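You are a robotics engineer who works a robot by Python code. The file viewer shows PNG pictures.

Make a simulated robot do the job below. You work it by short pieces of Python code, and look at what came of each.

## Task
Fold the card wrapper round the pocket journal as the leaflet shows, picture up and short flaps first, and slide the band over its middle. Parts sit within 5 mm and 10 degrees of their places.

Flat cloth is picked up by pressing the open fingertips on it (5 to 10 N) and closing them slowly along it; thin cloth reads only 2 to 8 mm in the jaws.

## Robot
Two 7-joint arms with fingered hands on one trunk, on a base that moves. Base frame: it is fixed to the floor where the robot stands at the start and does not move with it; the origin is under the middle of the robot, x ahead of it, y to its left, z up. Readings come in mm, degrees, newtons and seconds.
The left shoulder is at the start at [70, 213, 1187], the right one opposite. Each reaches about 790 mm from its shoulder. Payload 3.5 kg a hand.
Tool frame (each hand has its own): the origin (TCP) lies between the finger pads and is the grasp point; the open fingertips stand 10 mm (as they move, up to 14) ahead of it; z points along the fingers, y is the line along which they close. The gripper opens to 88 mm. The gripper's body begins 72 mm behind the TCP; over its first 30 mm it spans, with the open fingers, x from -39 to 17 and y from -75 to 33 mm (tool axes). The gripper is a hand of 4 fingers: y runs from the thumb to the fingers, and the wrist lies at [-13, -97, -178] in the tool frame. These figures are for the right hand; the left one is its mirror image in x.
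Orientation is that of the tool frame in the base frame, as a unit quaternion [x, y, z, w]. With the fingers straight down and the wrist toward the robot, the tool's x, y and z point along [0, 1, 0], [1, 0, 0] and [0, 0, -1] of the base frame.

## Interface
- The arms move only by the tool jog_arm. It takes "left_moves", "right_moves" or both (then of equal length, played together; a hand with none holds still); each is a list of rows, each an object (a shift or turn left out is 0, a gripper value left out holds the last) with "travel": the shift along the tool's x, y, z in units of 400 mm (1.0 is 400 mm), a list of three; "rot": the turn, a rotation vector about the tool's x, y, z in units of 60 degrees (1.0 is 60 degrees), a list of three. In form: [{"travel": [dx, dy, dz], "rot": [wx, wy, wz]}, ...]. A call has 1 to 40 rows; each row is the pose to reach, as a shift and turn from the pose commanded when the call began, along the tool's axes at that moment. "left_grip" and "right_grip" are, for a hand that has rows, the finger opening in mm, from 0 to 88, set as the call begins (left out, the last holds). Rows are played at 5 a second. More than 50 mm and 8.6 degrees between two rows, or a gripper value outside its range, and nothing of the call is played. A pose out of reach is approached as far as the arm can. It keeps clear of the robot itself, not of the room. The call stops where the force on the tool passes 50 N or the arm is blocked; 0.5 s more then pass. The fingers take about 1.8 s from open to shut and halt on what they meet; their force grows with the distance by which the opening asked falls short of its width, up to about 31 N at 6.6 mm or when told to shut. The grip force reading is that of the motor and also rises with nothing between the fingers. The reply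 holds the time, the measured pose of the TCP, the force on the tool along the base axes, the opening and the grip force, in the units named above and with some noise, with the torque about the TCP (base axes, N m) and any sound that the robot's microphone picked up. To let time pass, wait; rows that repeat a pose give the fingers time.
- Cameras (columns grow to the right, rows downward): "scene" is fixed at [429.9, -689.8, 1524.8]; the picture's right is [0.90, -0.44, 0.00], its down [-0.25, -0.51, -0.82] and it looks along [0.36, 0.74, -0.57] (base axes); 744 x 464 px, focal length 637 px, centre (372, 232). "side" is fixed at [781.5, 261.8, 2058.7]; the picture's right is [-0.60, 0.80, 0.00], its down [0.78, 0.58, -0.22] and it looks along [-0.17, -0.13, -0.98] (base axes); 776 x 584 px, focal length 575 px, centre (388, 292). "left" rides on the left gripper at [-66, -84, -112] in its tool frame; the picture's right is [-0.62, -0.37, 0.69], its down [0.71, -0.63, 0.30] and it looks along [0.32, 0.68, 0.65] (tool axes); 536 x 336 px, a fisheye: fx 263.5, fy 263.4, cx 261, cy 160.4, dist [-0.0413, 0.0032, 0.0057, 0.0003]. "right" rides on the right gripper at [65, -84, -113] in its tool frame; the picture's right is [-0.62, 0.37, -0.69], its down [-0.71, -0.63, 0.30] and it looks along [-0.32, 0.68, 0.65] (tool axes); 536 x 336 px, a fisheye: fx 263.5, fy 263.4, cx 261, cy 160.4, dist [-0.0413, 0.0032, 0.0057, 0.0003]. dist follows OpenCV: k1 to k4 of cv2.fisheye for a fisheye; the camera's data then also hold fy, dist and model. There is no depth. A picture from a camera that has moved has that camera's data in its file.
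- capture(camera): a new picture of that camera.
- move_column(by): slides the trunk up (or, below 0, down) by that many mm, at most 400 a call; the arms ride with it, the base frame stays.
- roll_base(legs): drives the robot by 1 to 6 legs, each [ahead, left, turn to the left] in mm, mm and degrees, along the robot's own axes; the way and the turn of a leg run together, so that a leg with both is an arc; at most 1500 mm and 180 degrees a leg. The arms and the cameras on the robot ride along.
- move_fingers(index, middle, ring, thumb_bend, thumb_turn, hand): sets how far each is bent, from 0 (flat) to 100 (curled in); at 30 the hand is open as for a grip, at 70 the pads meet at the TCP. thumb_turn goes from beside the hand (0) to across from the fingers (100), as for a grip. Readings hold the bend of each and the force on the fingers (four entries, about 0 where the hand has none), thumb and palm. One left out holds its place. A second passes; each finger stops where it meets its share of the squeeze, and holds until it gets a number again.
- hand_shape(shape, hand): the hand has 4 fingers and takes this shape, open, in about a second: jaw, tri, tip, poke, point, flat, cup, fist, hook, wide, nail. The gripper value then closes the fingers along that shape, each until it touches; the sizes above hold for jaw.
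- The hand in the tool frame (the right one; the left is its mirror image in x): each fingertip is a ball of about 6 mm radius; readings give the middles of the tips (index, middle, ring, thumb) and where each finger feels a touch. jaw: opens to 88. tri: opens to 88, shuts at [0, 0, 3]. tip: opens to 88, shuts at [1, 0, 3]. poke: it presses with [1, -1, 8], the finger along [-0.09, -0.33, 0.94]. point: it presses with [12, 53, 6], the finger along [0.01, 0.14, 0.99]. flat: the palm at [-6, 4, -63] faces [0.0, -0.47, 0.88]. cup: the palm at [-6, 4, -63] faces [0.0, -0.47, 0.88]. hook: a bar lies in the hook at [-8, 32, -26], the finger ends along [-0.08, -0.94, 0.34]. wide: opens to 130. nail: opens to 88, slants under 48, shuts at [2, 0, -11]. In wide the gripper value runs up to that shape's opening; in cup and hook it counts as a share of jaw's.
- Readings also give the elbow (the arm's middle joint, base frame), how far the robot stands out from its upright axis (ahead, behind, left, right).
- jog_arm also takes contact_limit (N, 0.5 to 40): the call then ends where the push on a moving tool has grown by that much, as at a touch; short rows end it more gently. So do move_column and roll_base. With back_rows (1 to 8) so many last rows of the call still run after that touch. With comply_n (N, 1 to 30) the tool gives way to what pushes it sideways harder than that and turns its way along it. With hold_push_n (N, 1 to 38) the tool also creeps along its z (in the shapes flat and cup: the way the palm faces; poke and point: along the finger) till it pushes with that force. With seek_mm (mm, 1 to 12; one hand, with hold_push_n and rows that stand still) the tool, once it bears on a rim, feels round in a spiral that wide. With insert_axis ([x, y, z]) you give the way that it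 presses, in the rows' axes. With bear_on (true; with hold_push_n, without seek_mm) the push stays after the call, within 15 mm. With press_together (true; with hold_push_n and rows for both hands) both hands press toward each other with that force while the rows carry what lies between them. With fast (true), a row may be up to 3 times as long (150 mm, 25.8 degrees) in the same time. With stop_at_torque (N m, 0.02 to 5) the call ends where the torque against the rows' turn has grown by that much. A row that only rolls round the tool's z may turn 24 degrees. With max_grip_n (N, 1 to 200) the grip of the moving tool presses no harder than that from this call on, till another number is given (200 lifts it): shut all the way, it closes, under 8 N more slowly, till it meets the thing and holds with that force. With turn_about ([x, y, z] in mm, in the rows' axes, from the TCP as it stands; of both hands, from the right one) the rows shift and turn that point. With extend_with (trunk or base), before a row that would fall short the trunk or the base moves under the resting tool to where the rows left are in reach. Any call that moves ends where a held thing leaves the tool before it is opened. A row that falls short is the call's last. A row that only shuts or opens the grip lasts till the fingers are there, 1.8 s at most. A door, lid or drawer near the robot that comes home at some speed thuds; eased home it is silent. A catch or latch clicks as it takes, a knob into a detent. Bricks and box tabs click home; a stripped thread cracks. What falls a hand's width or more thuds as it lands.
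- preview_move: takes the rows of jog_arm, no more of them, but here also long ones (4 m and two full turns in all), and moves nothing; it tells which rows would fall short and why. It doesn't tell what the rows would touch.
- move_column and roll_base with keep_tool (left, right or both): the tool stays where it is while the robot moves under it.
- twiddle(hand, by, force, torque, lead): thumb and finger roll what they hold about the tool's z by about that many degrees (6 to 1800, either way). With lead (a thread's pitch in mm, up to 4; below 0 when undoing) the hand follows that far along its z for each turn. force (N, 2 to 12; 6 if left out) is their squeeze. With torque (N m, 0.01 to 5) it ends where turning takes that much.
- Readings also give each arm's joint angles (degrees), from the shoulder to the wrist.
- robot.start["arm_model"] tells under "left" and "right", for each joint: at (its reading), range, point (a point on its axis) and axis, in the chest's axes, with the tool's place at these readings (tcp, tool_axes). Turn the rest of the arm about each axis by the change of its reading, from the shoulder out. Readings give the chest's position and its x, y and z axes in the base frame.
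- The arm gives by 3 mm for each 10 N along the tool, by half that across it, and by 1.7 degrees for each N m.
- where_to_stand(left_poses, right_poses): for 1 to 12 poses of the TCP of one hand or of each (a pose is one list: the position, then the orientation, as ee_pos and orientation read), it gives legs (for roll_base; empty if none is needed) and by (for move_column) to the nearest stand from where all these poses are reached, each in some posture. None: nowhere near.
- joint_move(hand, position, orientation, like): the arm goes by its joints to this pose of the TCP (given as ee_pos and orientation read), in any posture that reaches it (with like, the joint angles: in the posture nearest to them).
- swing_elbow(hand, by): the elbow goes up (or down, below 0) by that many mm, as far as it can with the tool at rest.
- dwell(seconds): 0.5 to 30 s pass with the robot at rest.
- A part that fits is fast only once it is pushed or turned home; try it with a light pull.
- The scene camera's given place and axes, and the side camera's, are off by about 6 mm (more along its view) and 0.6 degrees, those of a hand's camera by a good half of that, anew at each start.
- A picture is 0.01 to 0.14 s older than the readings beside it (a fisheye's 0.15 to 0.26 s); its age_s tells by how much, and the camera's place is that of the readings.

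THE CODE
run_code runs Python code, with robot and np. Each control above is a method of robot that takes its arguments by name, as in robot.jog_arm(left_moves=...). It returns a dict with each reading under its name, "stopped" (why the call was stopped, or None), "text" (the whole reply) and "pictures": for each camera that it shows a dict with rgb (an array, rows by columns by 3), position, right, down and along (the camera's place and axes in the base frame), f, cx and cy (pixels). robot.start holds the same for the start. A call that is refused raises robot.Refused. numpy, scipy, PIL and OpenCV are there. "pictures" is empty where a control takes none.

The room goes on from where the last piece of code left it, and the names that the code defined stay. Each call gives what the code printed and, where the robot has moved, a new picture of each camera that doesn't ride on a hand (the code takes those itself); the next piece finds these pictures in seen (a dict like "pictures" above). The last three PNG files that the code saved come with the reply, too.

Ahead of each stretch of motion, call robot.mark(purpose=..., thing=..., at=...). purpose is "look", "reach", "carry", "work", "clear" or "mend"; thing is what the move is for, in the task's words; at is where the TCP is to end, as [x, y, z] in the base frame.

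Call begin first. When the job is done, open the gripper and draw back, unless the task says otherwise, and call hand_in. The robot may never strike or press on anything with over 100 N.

Request:
begin()

```text
The code runs in /workdir/runs/start0.
clock: 0.0
left_ee_pos: [511.7, 219.6, 1184.4]
left_orientation: [0.707, 0.707, 0.0, -0.001]
left_contact_force: [-0.3, 0.9, 0.4]
left_moment: [0.01, 0.01, 0.01]
left_width: 87.7
left_grasp_force: 0.1
left_shape: jaw
left_bend: [30.0, 30.0, 30.0, 30.0, 97.0]
left_finger forces: [0.0, 0.0, 0.1, 0.0, 0.1, 0.0]
left_fingertips: [[-4.7, 48.9, 2.8], [9.0, 49.8, 3.0], [23.0, 50.0, 0.7], [0.1, -50.1, 1.2]]
left_joint angles: [167.7, 23.6, 23.1, 108.5, 35.4, -22.1, -16.6]
left_elbow: [153.6, 322.4, 1450.7]
right_ee_pos: [474.4, -228.9, 1117.1]
right_orientation: [0.707, 0.707, -0.001, 0.0]
right_contact_force: [-0.3, -0.1, 0.4]
right_moment: [0.0, 0.03, 0.01]
right_width: 87.8
right_grasp_force: 0.1
right_shape: jaw
right_bend: [30.0, 30.0, 30.0, 30.0, 97.0]
right_finger forces: [0.0, 0.1, 0.0, 0.0, 0.0, 0.0]
right_fingertips: [[5.0, 50.1, 2.0], [-9.0, 49.9, 2.8], [-23.9, 50.1, 0.2], [0.6, -50.1, 0.8]]
right_joint angles: [166.6, 31.8, 23.6, 123.6, 38.5, -7.6, -14.6]
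right_elbow: [154.2, -358.2, 1428.4]
trunk travel left (down, up): [-750.0, 90.0]
robot x, y, heading: [2.7, -1.1, 0.3]
stands out: [576.0, 265.0, 391.0, 431.0]
chest position: [1.7, 0.2, 1186.9]
chest axes: [[1.0, 0.0, -0.0024], [0.0, 1.0, 0.0001], [0.0024, -0.0001, 1.0]]
at 0 s; pictures: scene, side
```

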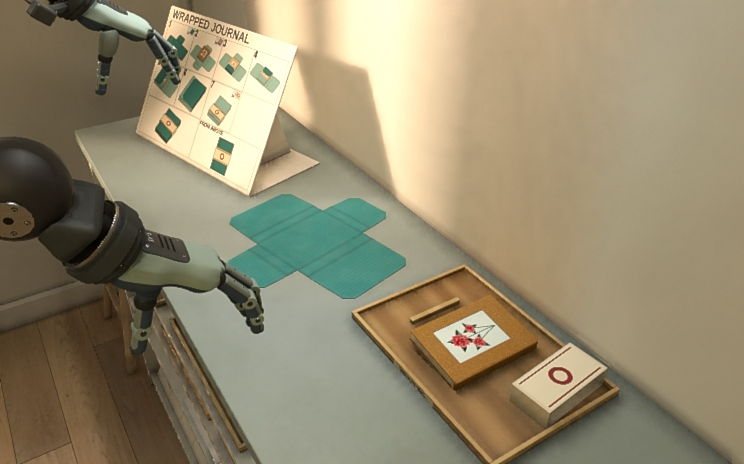

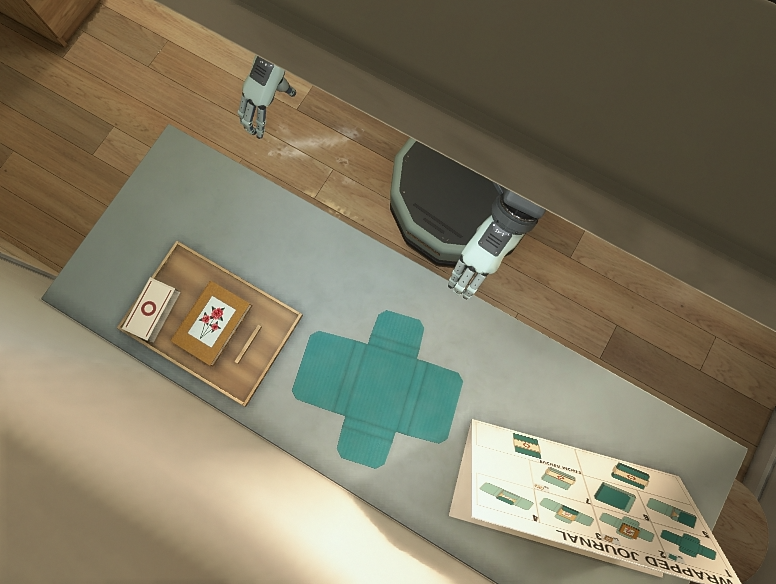

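```python
from PIL import Image
import cv2, os
print(os.getcwd())
print(robot.start.keys())
def save(p, name, scale=1, box=None):
    im = Image.fromarray(p['rgb'] if isinstance(p, dict) else p)
    if box: im = im.crop(box)
    if scale!=1: im = im.resize((int(im.width*scale), int(im.height*scale)), Image.LANCZOS)
    im.save(name)
P0 = robot.start['pictures']
for k,v in P0.items(): print(k, {a:b for a,b in v.items() if a!='rgb'})
r = robot.capture(camera='left'); print(r.keys()); L0 = r['pictures']['left']
print({a:b for a,b in L0.items() if a!='rgb'})
R0 = robot.capture(camera='right')['pictures']['right']
save(L0,'l.png',2); save(R0,'r.png',2)
save(P0['scene'],'s.png',5,(120,0,330,210))
print(robot.start['arm_model'])
```

```text
/workdir/runs/start0
dict_keys(['stopped', 'text', 'clock', 'left_ee_pos', 'left_orientation', 'left_contact_force', 'left_moment', 'left_width', 'left_grasp_force', 'left_shape', 'left_bend', 'left_finger forces', 'left_fingertips', 'left_joint angles', 'left_elbow', 'right_ee_pos', 'right_orientation', 'right_contact_force', 'right_moment', 'right_width', 'right_grasp_force', 'right_shape', 'right_bend', 'right_finger forces', 'right_fingertips', 'right_joint angles', 'right_elbow', 'trunk travel left (down, up)', 'robot x, y, heading', 'stands out', 'chest position', 'chest axes', 'pictures', 'arm_model'])
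scene {'position': array([ 429.9, -689.8, 1524.8]), 'right': array([ 0.8994, -0.4371,  0.    ]), 'down': array([-0.2479, -0.5101, -0.8236]), 'along': array([ 0.36  ,  0.7408, -0.5671]), 'f': 637.4, 'cx': 372.0, 'cy': 232.0, 'age_s': 0.063}
right {'position': array([ 391.4, -163.4, 1229.3]), 'right': array([ 0.3689, -0.6205,  0.692 ]), 'down': array([-0.6309, -0.7139, -0.3039]), 'along': array([ 0.6826, -0.3244, -0.6548]), 'f': 263.5, 'cx': 261.0, 'cy': 160.4, 'fy': 263.4, 'dist': array([-0.0413,  0.0032,  0.0057,  0.0003]), 'model': 'fisheye', 'age_s': 0.168}
left {'position': array([ 428.3,  154.6, 1298.3]), 'right': array([-0.3691, -0.6193, -0.693 ]), 'down': array([-0.6303,  0.7148, -0.303 ]), 'along': array([ 0.683 ,  0.325 , -0.6542]), 'f': 263.5, 'cx': 261.0, 'cy': 160.4, 'fy': 263.4, 'dist': array([-0.0413,  0.0032,  0.0057,  0.0003]), 'model': 'fisheye', 'age_s': 0.185}
side {'position': array([ 781.5,  261.8, 2058.7]), 'right': array([-0.5988,  0.8009,  0.    ]), 'down': array([ 0.782 ,  0.5846, -0.2163]), 'along': array([-0.1732, -0.1295, -0.9763]), 'f': 575.1, 'cx': 388.0, 'cy': 292.0, 'age_s': 0.105}
dict_keys(['stopped', 'text', 'taken', 'pictures'])
{'position': array([ 428.3,  154.6, 1298.3]), 'right': array([-0.3691, -0.6193, -0.693 ]), 'down': array([-0.6303,  0.7148, -0.303 ]), 'along': array([ 0.683 ,  0.325 , -0.6542]), 'f': 263.5, 'cx': 261.0, 'cy': 160.4, 'fy': 263.4, 'dist': array([-0.0413,  0.0032,  0.0057,  0.0003]), 'model': 'fisheye', 'age_s': 0.185}
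{'left': {'at': [167.71, 23.58, 23.07, 108.55, 35.42, -22.09, -16.62], 'range': [[-66.0, 170.0], [-23.0, 147.0], [-147.0, 147.0], [2.0, 144.0], [-84.0, 84.0], [-115.0, 115.0], [-172.0, 172.0]], 'point': [[67.1, 145.6, 0.3], [67.1, 213.0, 0.3], [84.2, 248.5, 79.6], [151.0, 320.7, 263.5], [347.2, 224.7, 216.1], [408.4, 232.5, 178.5], [441.7, 232.5, 134.7]], 'axis': [[0.0, -1.0, 0.0001], [-0.9776, 0.0, 0.2105], [-0.1929, -0.4001, -0.8959], [0.3057, 0.8432, -0.4423], [0.4795, 0.2651, 0.8366], [0.2277, -0.9582, 0.1731], [-0.6049, 0.0001, 0.7963]], 'slides': [False, False, False, False, False, False, False], 'tcp': [506.0, 219.9, 1.0], 'tool_axes': [[0.0, 1.0, -0.0001], [1.0, 0.0, 0.0039], [0.0039, -0.0001, -1.0]]}, 'right': {'at': [166.56, 31.84, 23.61, 123.62, 38.48, -7.6, -14.64], 'range': [[-66.0, 170.0], [-23.0, 147.0], [-147.0, 147.0], [2.0, 144.0], [-84.0, 84.0], [-115.0, 115.0], [-172.0, 172.0]], 'point': [[67.1, -145.2, 0.3], [67.1, -212.7, 0.4], [84.4, -259.4, 73.6], [152.0, -358.5, 244.2], [321.3, -238.3, 161.6], [372.0, -240.7, 110.1], [405.3, -240.8, 66.3]], 'axis': [[0.0, -1.0, 0.0001], [0.9732, 0.0, -0.2301], [0.1955, -0.5274, 0.8268], [-0.2786, 0.7785, 0.5624], [-0.6835, 0.2507, -0.6856], [-0.2018, -0.9675, -0.1526], [0.605, -0.0006, -0.7962]], 'slides': [False, False, False, False, False, False, False], 'tcp': [469.6, -228.2, -67.3], 'tool_axes': [[0.0006, 1.0, -0.0003], [1.0, -0.0006, 0.004], [0.004, -0.0003, -1.0]]}}
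at 0 s; pictures: l.png, r.png, s.png
```

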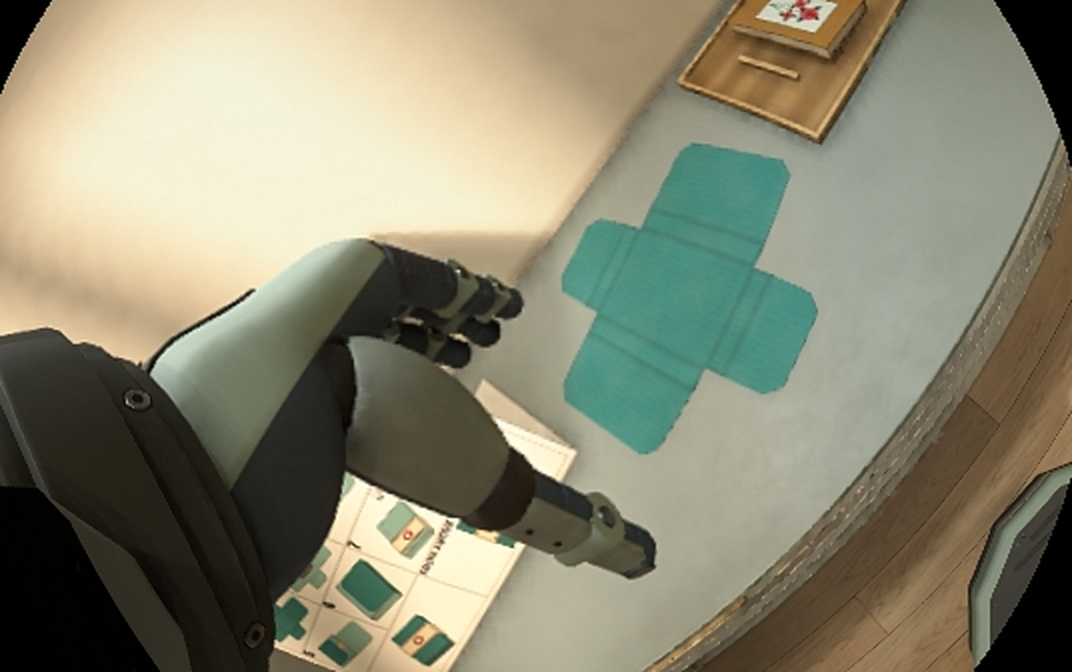

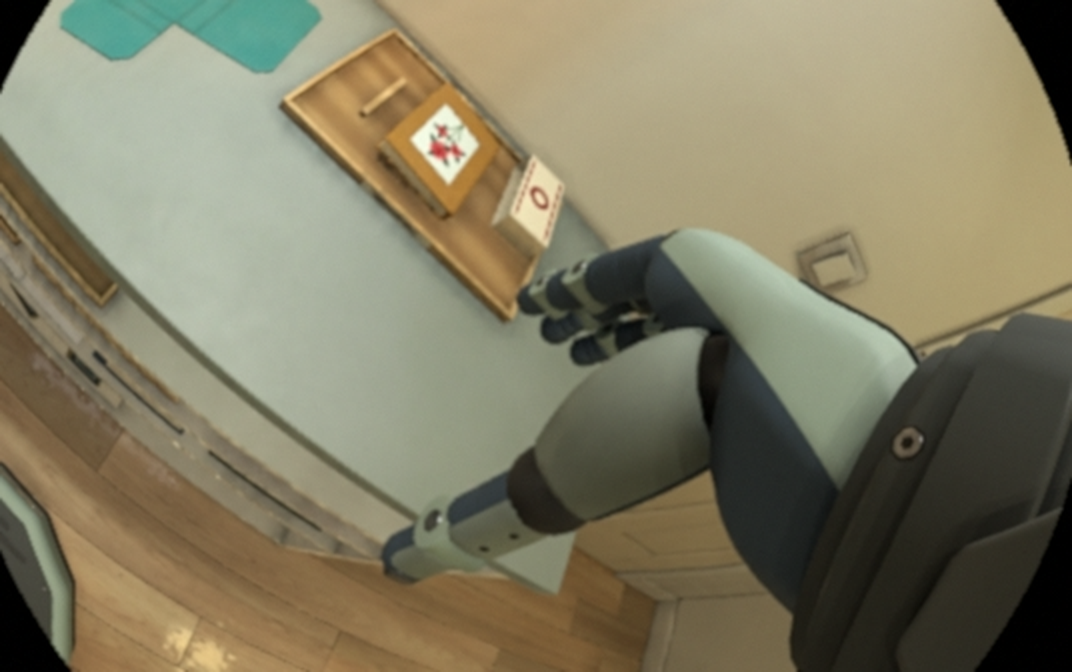

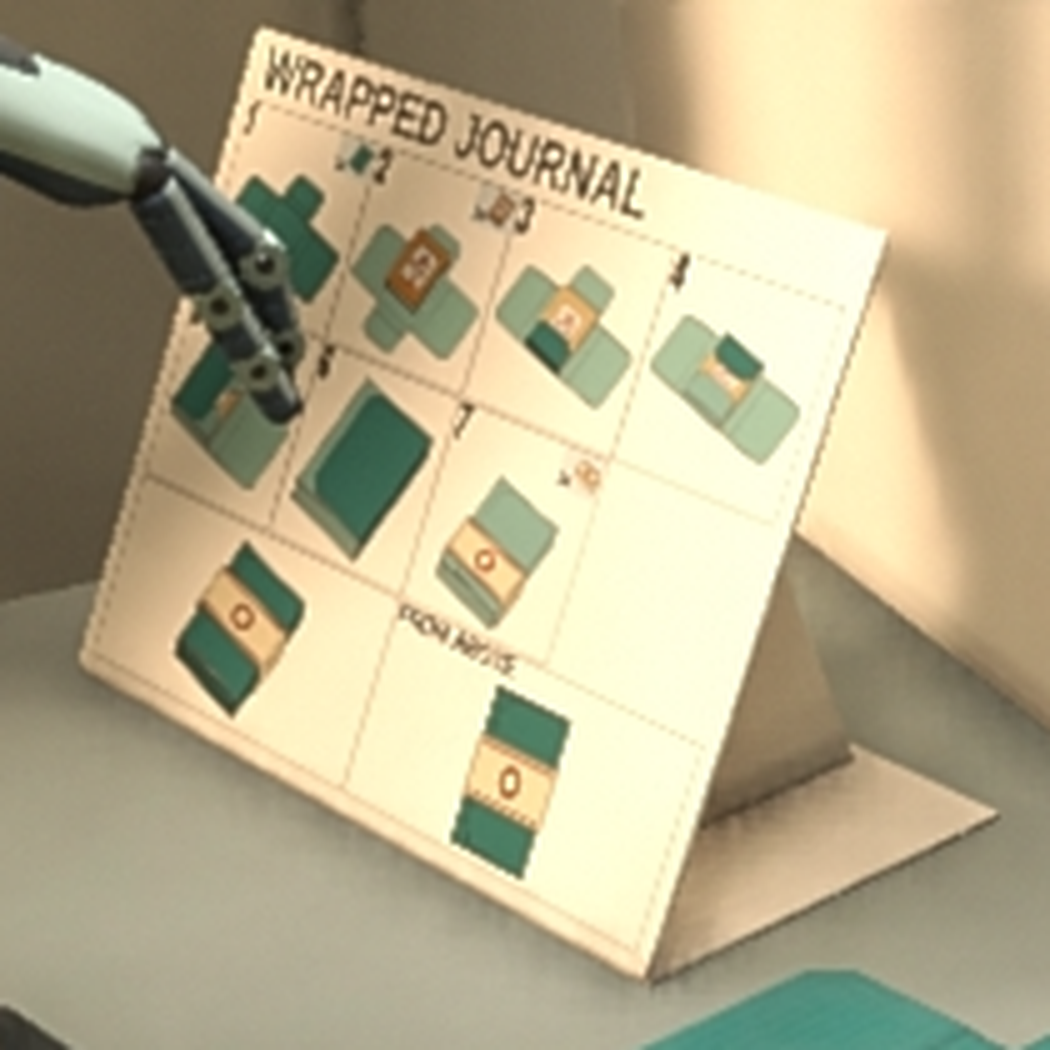

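```python
def cap(cam, n=1):
    ps=[robot.capture(camera=cam)['pictures'][cam] for i in range(n)]
    p=dict(ps[-1]); p['rgb']=np.clip(np.mean([q['rgb'].astype(float) for q in ps],0)+.5,0,255).astype(np.uint8)
    return p
S0=cap('scene',8); D0=cap('side',8); L0=cap('left',8); R0=cap('right',8)
def rect(img, quad, W,H):
    M=cv2.getPerspectiveTransform(np.float32(quad), np.float32([[0,0],[W,0],[W,H],[0,H]]))
    return cv2.warpPerspective(img,M,(W,H),flags=cv2.INTER_CUBIC)
save(rect(S0['rgb'],[(172,5),(297.5,46),(250,196),(136,132)],1200,1000),'a.png')
save(rect(D0['rgb'],[(745,600),(470,520),(472,420),(680,475)],1200,1000),'b.png')
save(D0,'c.png',4,(100,220,480,490))
```

```text
at 0 s; pictures: a.png, b.png, c.png
```

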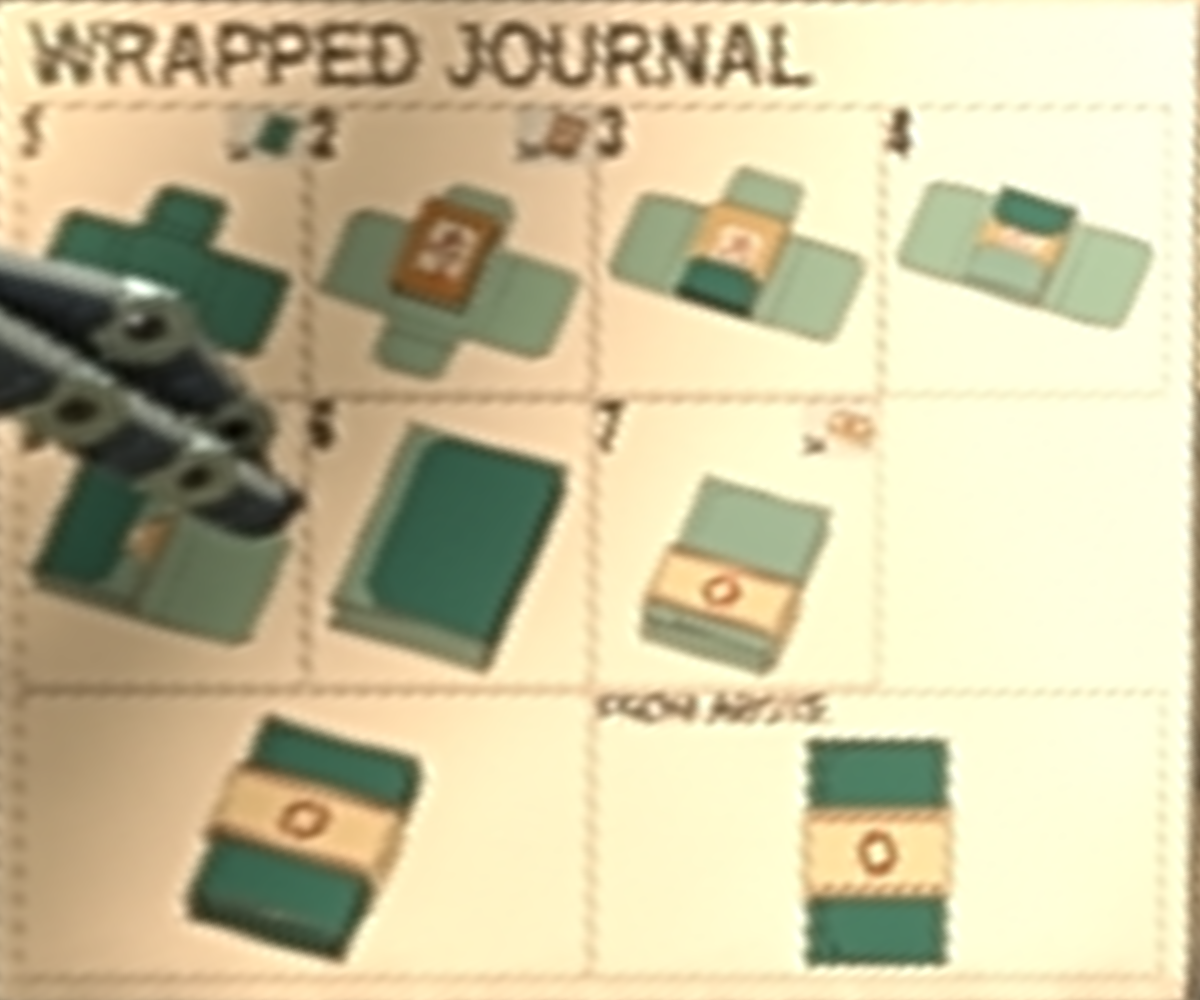

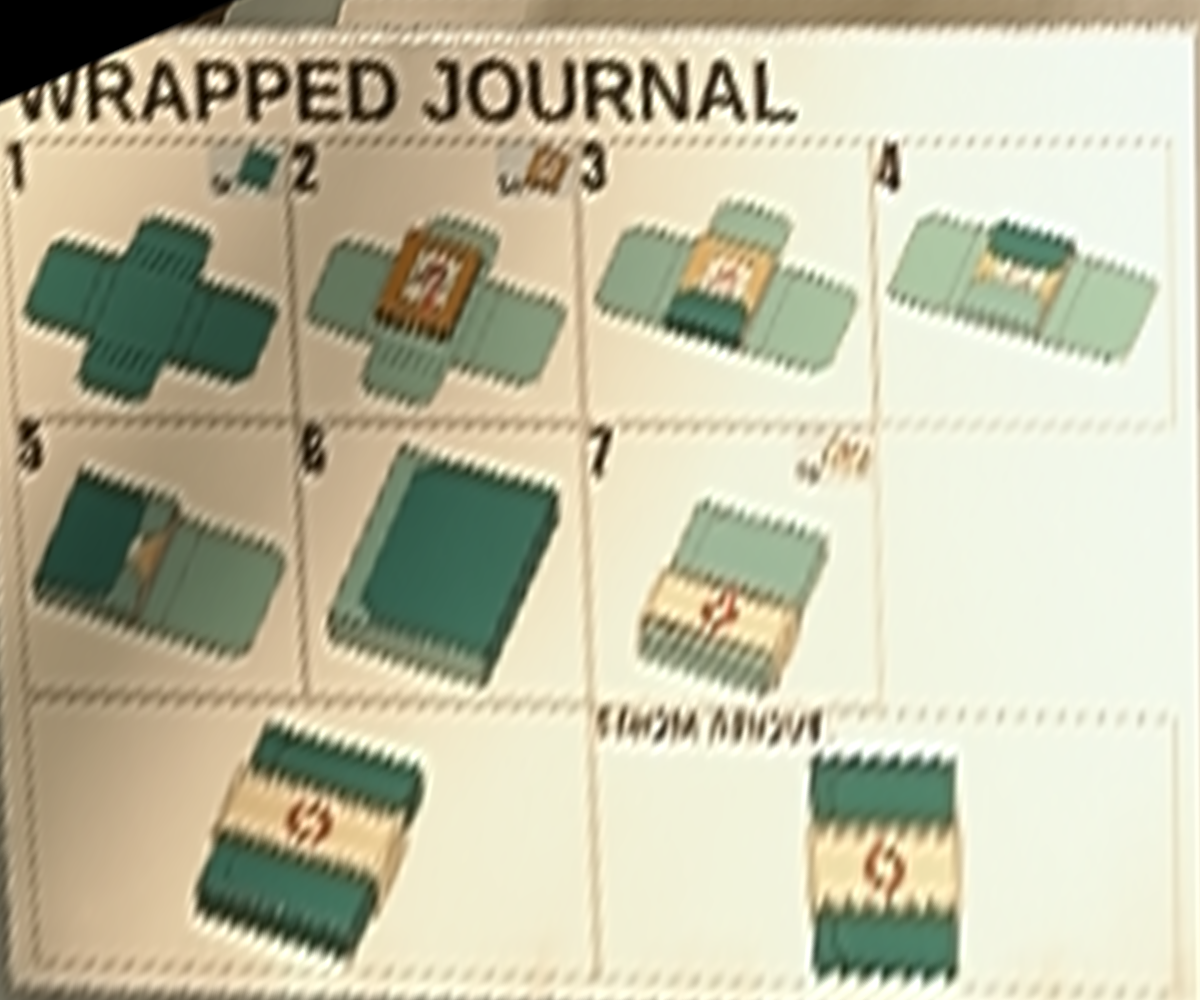

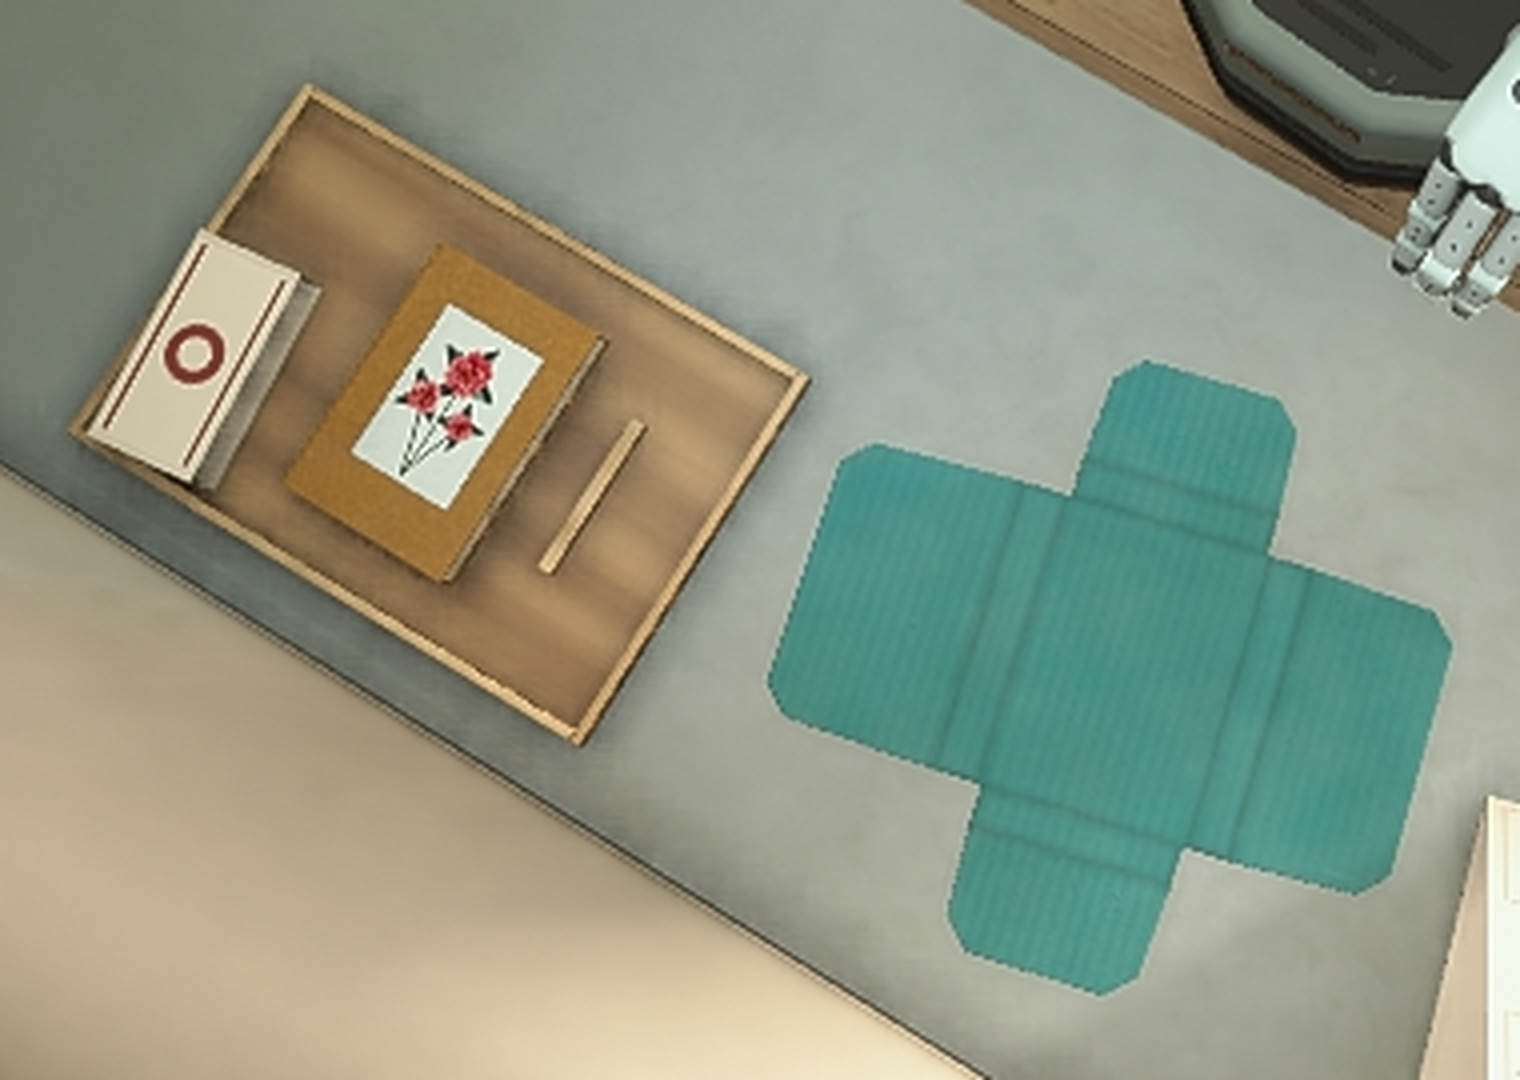

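```python
save(S0,'a.png',5,(340,250,640,464))
save(S0,'b.png',6,(215,180,425,310))
save(R0,'c.png',7,(130,0,300,170))
```

```text
at 0 s; pictures: a.png, b.png, c.png
```

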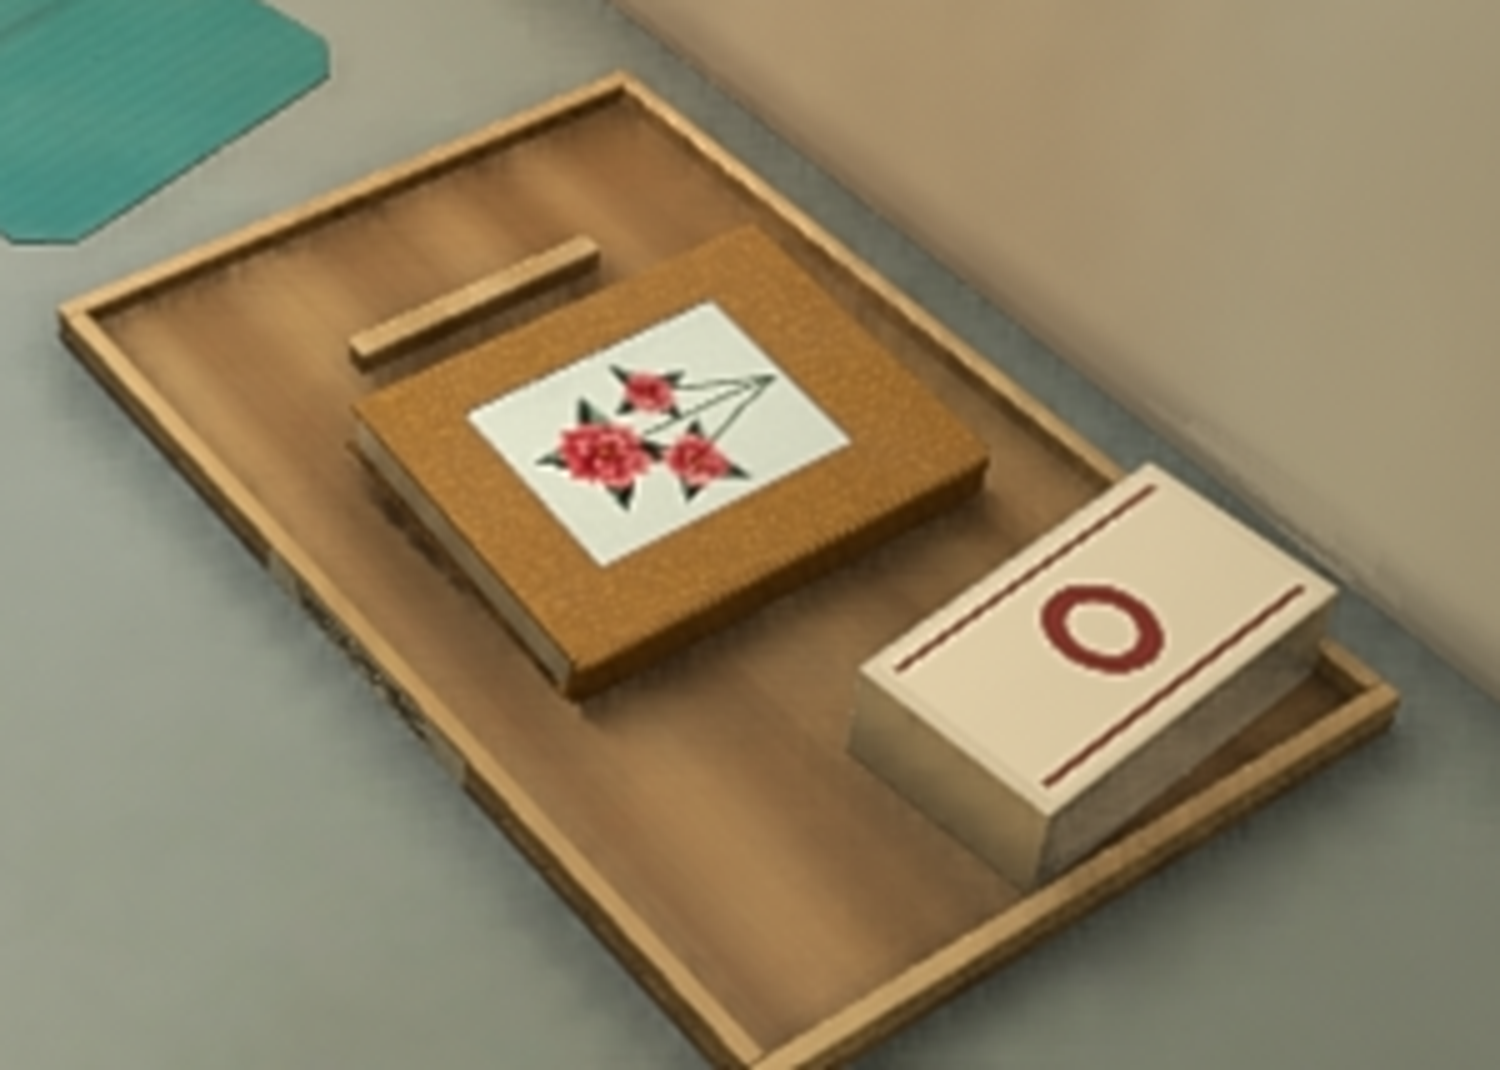

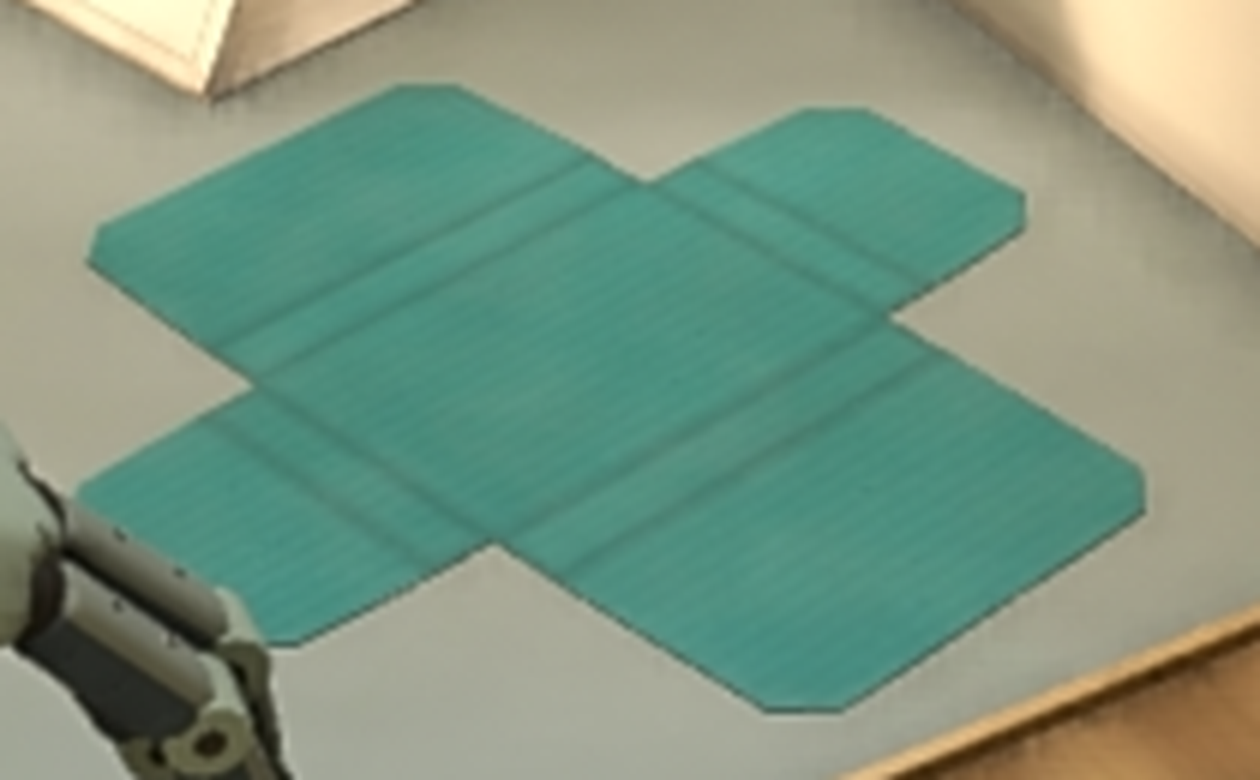

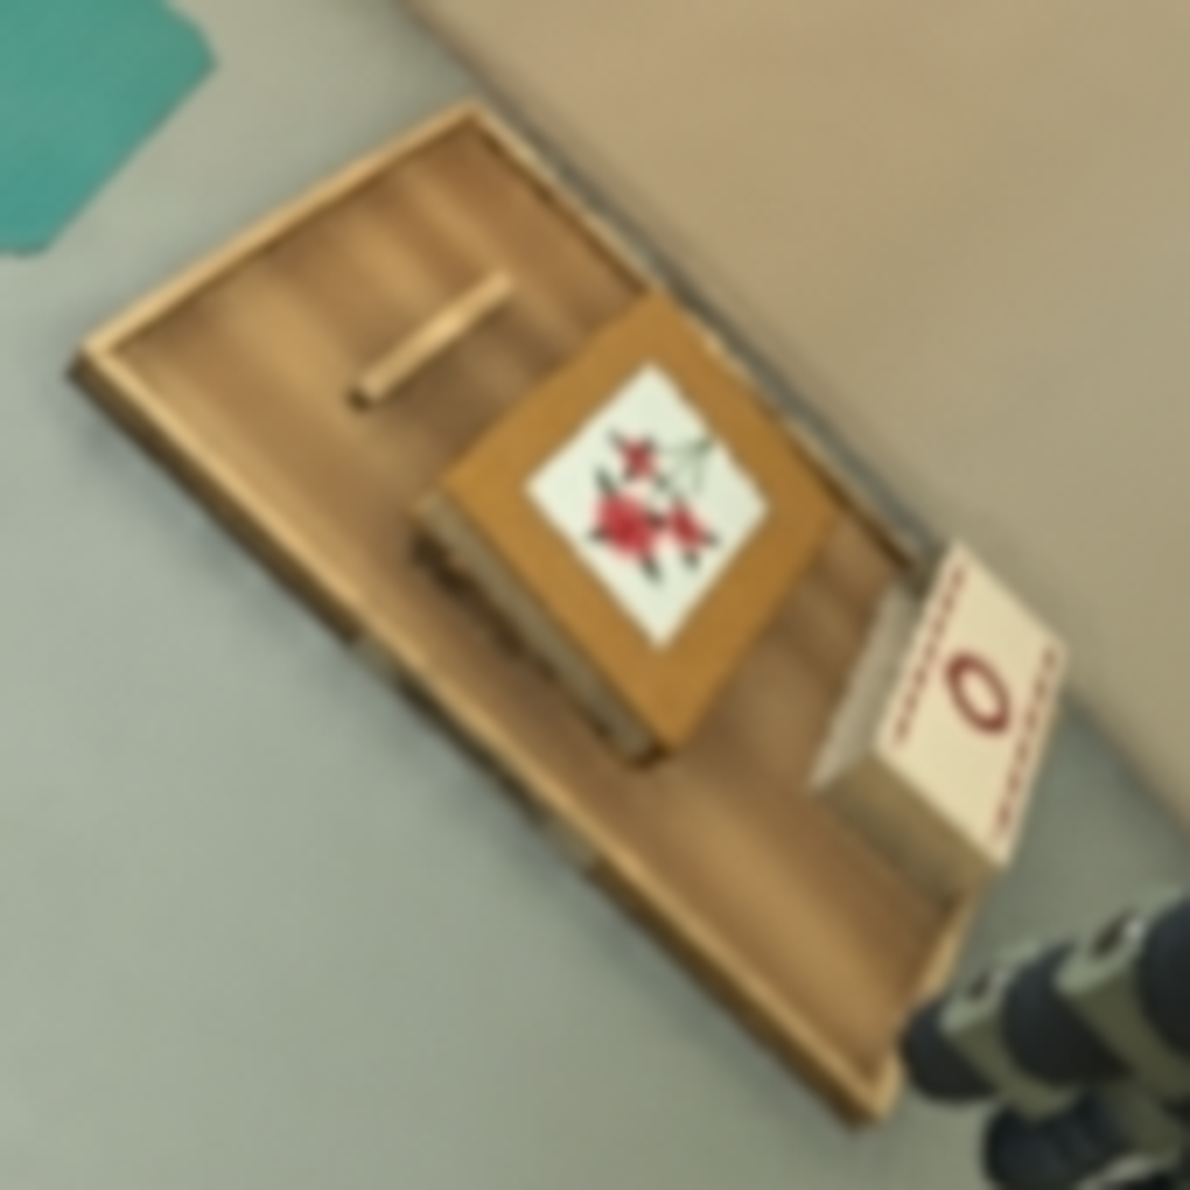

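```python
from scipy.spatial.transform import Rotation as Rot
from scipy.optimize import least_squares
np.set_printoptions(precision=1, suppress=True, linewidth=160)
def camR(p):
    M=np.array([p['right'],p['down'],p['along']]); u,s,vt=np.linalg.svd(M); return u@vt
def proj(p,X):
    X=np.atleast_2d(np.array(X,float)); c=(X-p['position'])@camR(p).T
    if p.get('model')=='fisheye':
        r=np.hypot(c[:,0],c[:,1]); th=np.arctan2(r,c[:,2]); k=p['dist']
        td=th*(1+k[0]*th**2+k[1]*th**4+k[2]*th**6+k[3]*th**8)
        s=td/np.maximum(r,1e-9)
        return np.stack([p['f']*c[:,0]*s+p['cx'],p['fy']*c[:,1]*s+p['cy']],1)
    return np.stack([p['f']*c[:,0]/c[:,2]+p['cx'],p['f']*c[:,1]/c[:,2]+p['cy']],1)
def ray(p,uv):
    u,v=uv
    if p.get('model')=='fisheye':
        x=(u-p['cx'])/p['f']; y=(v-p['cy'])/p['fy']; td=np.hypot(x,y); k=p['dist']; th=td
        for i in range(20): th=td/(1+k[0]*th**2+k[1]*th**4+k[2]*th**6+k[3]*th**8)
        d=np.array([x/td*np.sin(th),y/td*np.sin(th),np.cos(th)])
    else:
        d=np.array([(u-p['cx'])/p['f'],(v-p['cy'])/p['f'],1]); d/=np.linalg.norm(d)
    return camR(p).T@d
def onz(p,uv,z):
    d=ray(p,uv); return p['position']+d*(z-p['position'][2])/d[2]
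def tri(obs):
    A=np.zeros((3,3)); b=np.zeros(3)
    for p,uv in obs:
        d=ray(p,uv); M=np.eye(3)-np.outer(d,d); A+=M; b+=M@p['position']
    X=np.linalg.solve(A,b)
    return X,[ (proj(p,X)[0]-uv).round(1).tolist() for p,uv in obs]
# continuous pixel coordinates (edge origin)
def c_(x,y,s,o): return np.array([x/s+o[0],y/s+o[1]])
sA=lambda x,y:c_(x,y,5,(340,250)); sB=lambda x,y:c_(x,y,6,(215,180)); dC=lambda x,y:c_(x,y,4,(100,220)); rC=lambda x,y:c_(x,y,7,(130,0)); l2=lambda x,y:c_(x,y,2,(0,0)); r2=l2
OBS={
 'w_nl':{'S':sB(255,387),'D':dC(1269,555),'L':l2(706,369)},
 'w_nr':{'S':sB(494,542),'D':dC(1073,497),'L':l2(755,266),'R':r2(175,24)},
 'w_fr':{'S':sB(890,316),'D':dC(978,783),'L':l2(641,228)},
 'w_fl':{'S':sB(648,184),'D':dC(1184,848),'L':l2(597,315)},
 'pic_nl':{'S':sA(467,414),'D':dC(544,358),'R':rC(524,487)},
 'pic_nr':{'S':sA(605,567),'D':dC(450,302),'R':rC(660,652)},
 'pic_fr':{'S':sA(852,440),'D':dC(351,453),'R':rC(772,505)},
 'pic_fl':{'S':sA(712,301),'D':dC(445,509),'R':rC(652,361)},
 'j_nl':{'S':sA(352,404),'D':dC(601,336),'R':rC(437,485)},
 'j_nr':{'S':sA(578,664),'D':dC(441,243),'R':rC(672,750)},
 'j_fr':{'S':sA(989,457),'D':dC(284,484),'R':rC(842,512)},
 'j_fl':{'S':sA(752,222),'D':dC(442,581),'R':rC(655,290)},
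 'b_nl':{'S':sA(860,667),'D':dC(301,274),'R':rC(873,750)},
 'b_nr':{'S':sA(1049,817),'D':dC(202,229),'R':rC(1003,868)},
 'b_fr':{'S':sA(1339,591),'D':dC(86,437),'R':rC(1070,648)},
 'b_fl':{'S':sA(1149,463),'D':dC(188,484),'R':rC(957,538)},
 'b_nl0':{'S':sA(846,750),'D':dC(321,288),'R':rC(806,790)},
 'b_o':{'S':sA(1102,629),'D':dC(194,354),'R':rC(979,694)},
 't_nl':{'S':sA(58,310),'D':dC(810,376),'R':rC(80,349),'L':l2(822,140)},
 't_fl':{'S':sA(622,69),'D':dC(582,745),'R':rC(472,100),'L':l2(678,80)},
 'st_n':{'S':sA(355,346),'D':dC(637,423),'R':rC(368,392)},
 'st_f':{'S':sA(592,240),'D':dC(545,572),'R':rC(505,277)},
}
C0={'S':S0,'D':D0,'L':L0,'R':R0}
for k,o in OBS.items(): print(k,*tri([(C0[c],uv) for c,uv in o.items()]))
```

```text
w_nl [650.3 233.6 862.2] [[-0.4, -1.2], [-2.3, 0.5], [0.7, 2.2]]
w_nr [687.9 132.  859.5] [[-0.5, -0.0], [-3.1, 0.4], [1.4, 2.6], [-0.1, -1.8]]
w_fr [833.1 184.  862.5] [[-1.9, -0.7], [-2.3, 1.0], [0.6, 0.8]]
w_fl [796.1 287.4 861.5] [[-1.6, -0.9], [-2.2, 1.1], [0.7, 0.8]]
pic_nl [ 796.3 -125.1  888.7] [[-3.5, 0.7], [-2.0, 1.1], [0.3, -0.1]]
pic_nr [ 803.4 -187.1  881.2] [[-4.0, 1.0], [-2.5, 1.0], [0.1, -0.4]]
pic_fr [ 894.3 -176.2  881.3] [[-3.5, 0.8], [-2.5, 0.8], [-0.0, -0.2]]
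pic_fl [ 886.6 -115.   888.1] [[-3.5, 0.8], [-2.0, 1.2], [0.5, -0.0]]
j_nl [ 768.9 -108.9  889.4] [[-2.8, 1.1], [-1.9, 0.7], [-0.0, -0.7]]
j_nr [ 781.1 -211.3  879. ] [[-3.3, 0.3], [-1.8, 1.0], [0.2, 0.2]]
j_fr [ 928.2 -194.9  877.6] [[-4.0, 0.3], [-2.8, 1.0], [-0.0, 0.2]]
j_fl [915.6 -92.9 889.2] [[-3.7, 1.9], [-2.4, 1.0], [0.4, -0.8]]
b_nl [ 838.  -254.2  891.7] [[-4.1, 1.0], [-2.2, 1.0], [0.4, -0.1]]
b_nr [ 851.6 -312.8  890.6] [[-4.9, 0.4], [-2.6, 1.1], [0.3, 0.3]]
b_fr [ 969.  -287.3  891.4] [[-4.5, 0.6], [-2.9, 0.9], [0.1, 0.1]]
b_fl [ 955.2 -228.2  891.8] [[-3.9, 0.9], [-2.5, 0.9], [0.2, -0.0]]
b_nl0 [ 838.6 -254.1  860.1] [[-3.8, 0.6], [-1.9, 1.1], [0.4, 0.2]]
b_o [ 903.2 -270.8  891.5] [[-4.3, 0.8], [-2.4, 1.1], [0.4, 0.1]]
t_nl [720.1 -14.2 870. ] [[-2.0, 0.2], [-2.3, 0.8], [-0.2, -0.9], [0.7, 0.7]]
t_fl [938.4  10.4 871.9] [[-2.5, 0.6], [-3.4, 0.6], [0.8, -1.4], [1.1, 1.5]]
st_n [792.7 -70.2 870.8] [[-2.2, 0.8], [-1.8, 0.5], [-0.3, -0.6]]
st_f [882.  -58.9 869.7] [[-3.1, 1.3], [-2.1, 0.9], [0.2, -0.5]]
at 0 s; pictures: none, as the robot has not moved
```

```python
st=robot.start
def pose(r,h): return np.array(r[h+'_ee_pos'],float), Rot.from_quat(r[h+'_orientation'])
def tips(r,h):
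    p,R=pose(r,h); return p+R.apply(np.array(r[h+'_fingertips']))
from PIL import ImageDraw
def view(p,name,box,s,pts=None,lines=None,rad=None):
    im=Image.fromarray(p['rgb']).crop(box); im=im.resize((int(im.width*s),int(im.height*s)),Image.BICUBIC)
    d=ImageDraw.Draw(im)
    f=lambda X:(proj(p,X)-np.array(box[:2]))*s
    if pts is not None:
        for X in np.atleast_2d(pts):
            u,v=f(X)[0]; r=3 if rad is None else rad*p['f']/np.linalg.norm(X-p['position'])*s
            d.ellipse([u-r,v-r,u+r,v+r],outline=(255,0,255))
    for ln in (lines or []):
        ln=np.array(ln,float); P=np.concatenate([np.linspace(a,b,8) for a,b in zip(ln[:-1],ln[1:])])
        d.line([tuple(q) for q in f(P)],fill=(255,255,0),width=1)
    if name: im.save(name)
    return im
def hcat(ims,name):
    W=sum(i.width for i in ims); H=max(i.height for i in ims); o=Image.new('RGB',(W,H)); x=0
    for i in ims: o.paste(i,(x,0)); x+=i.width
    o.save(name)
T=np.vstack([tips(st,'left'),tips(st,'right')]); print(T)
hcat([view(S0,None,(80,20,200,120),6,T,rad=6),view(S0,None,(120,260,280,370),5,T,rad=6)],'a.png')
hcat([view(D0,None,(230,60,310,150),8,T,rad=6),view(D0,None,(430,220,520,310),8,T,rad=6)],'b.png')
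hcat([view(L0,None,(180,110,350,310),4,T,rad=6),view(R0,None,(180,110,350,310),4,T,rad=6)],'c.png')
```

```text
[[ 560.6  214.9 1181.5]
 [ 561.5  228.6 1181.3]
 [ 561.7  242.6 1183.7]
 [ 461.6  219.7 1183.3]
 [ 524.5 -223.9 1115. ]
 [ 524.3 -237.9 1114.2]
 [ 524.5 -252.8 1116.9]
 [ 424.3 -228.3 1116.4]]
at 0 s; pictures: a.png, b.png, c.png
```

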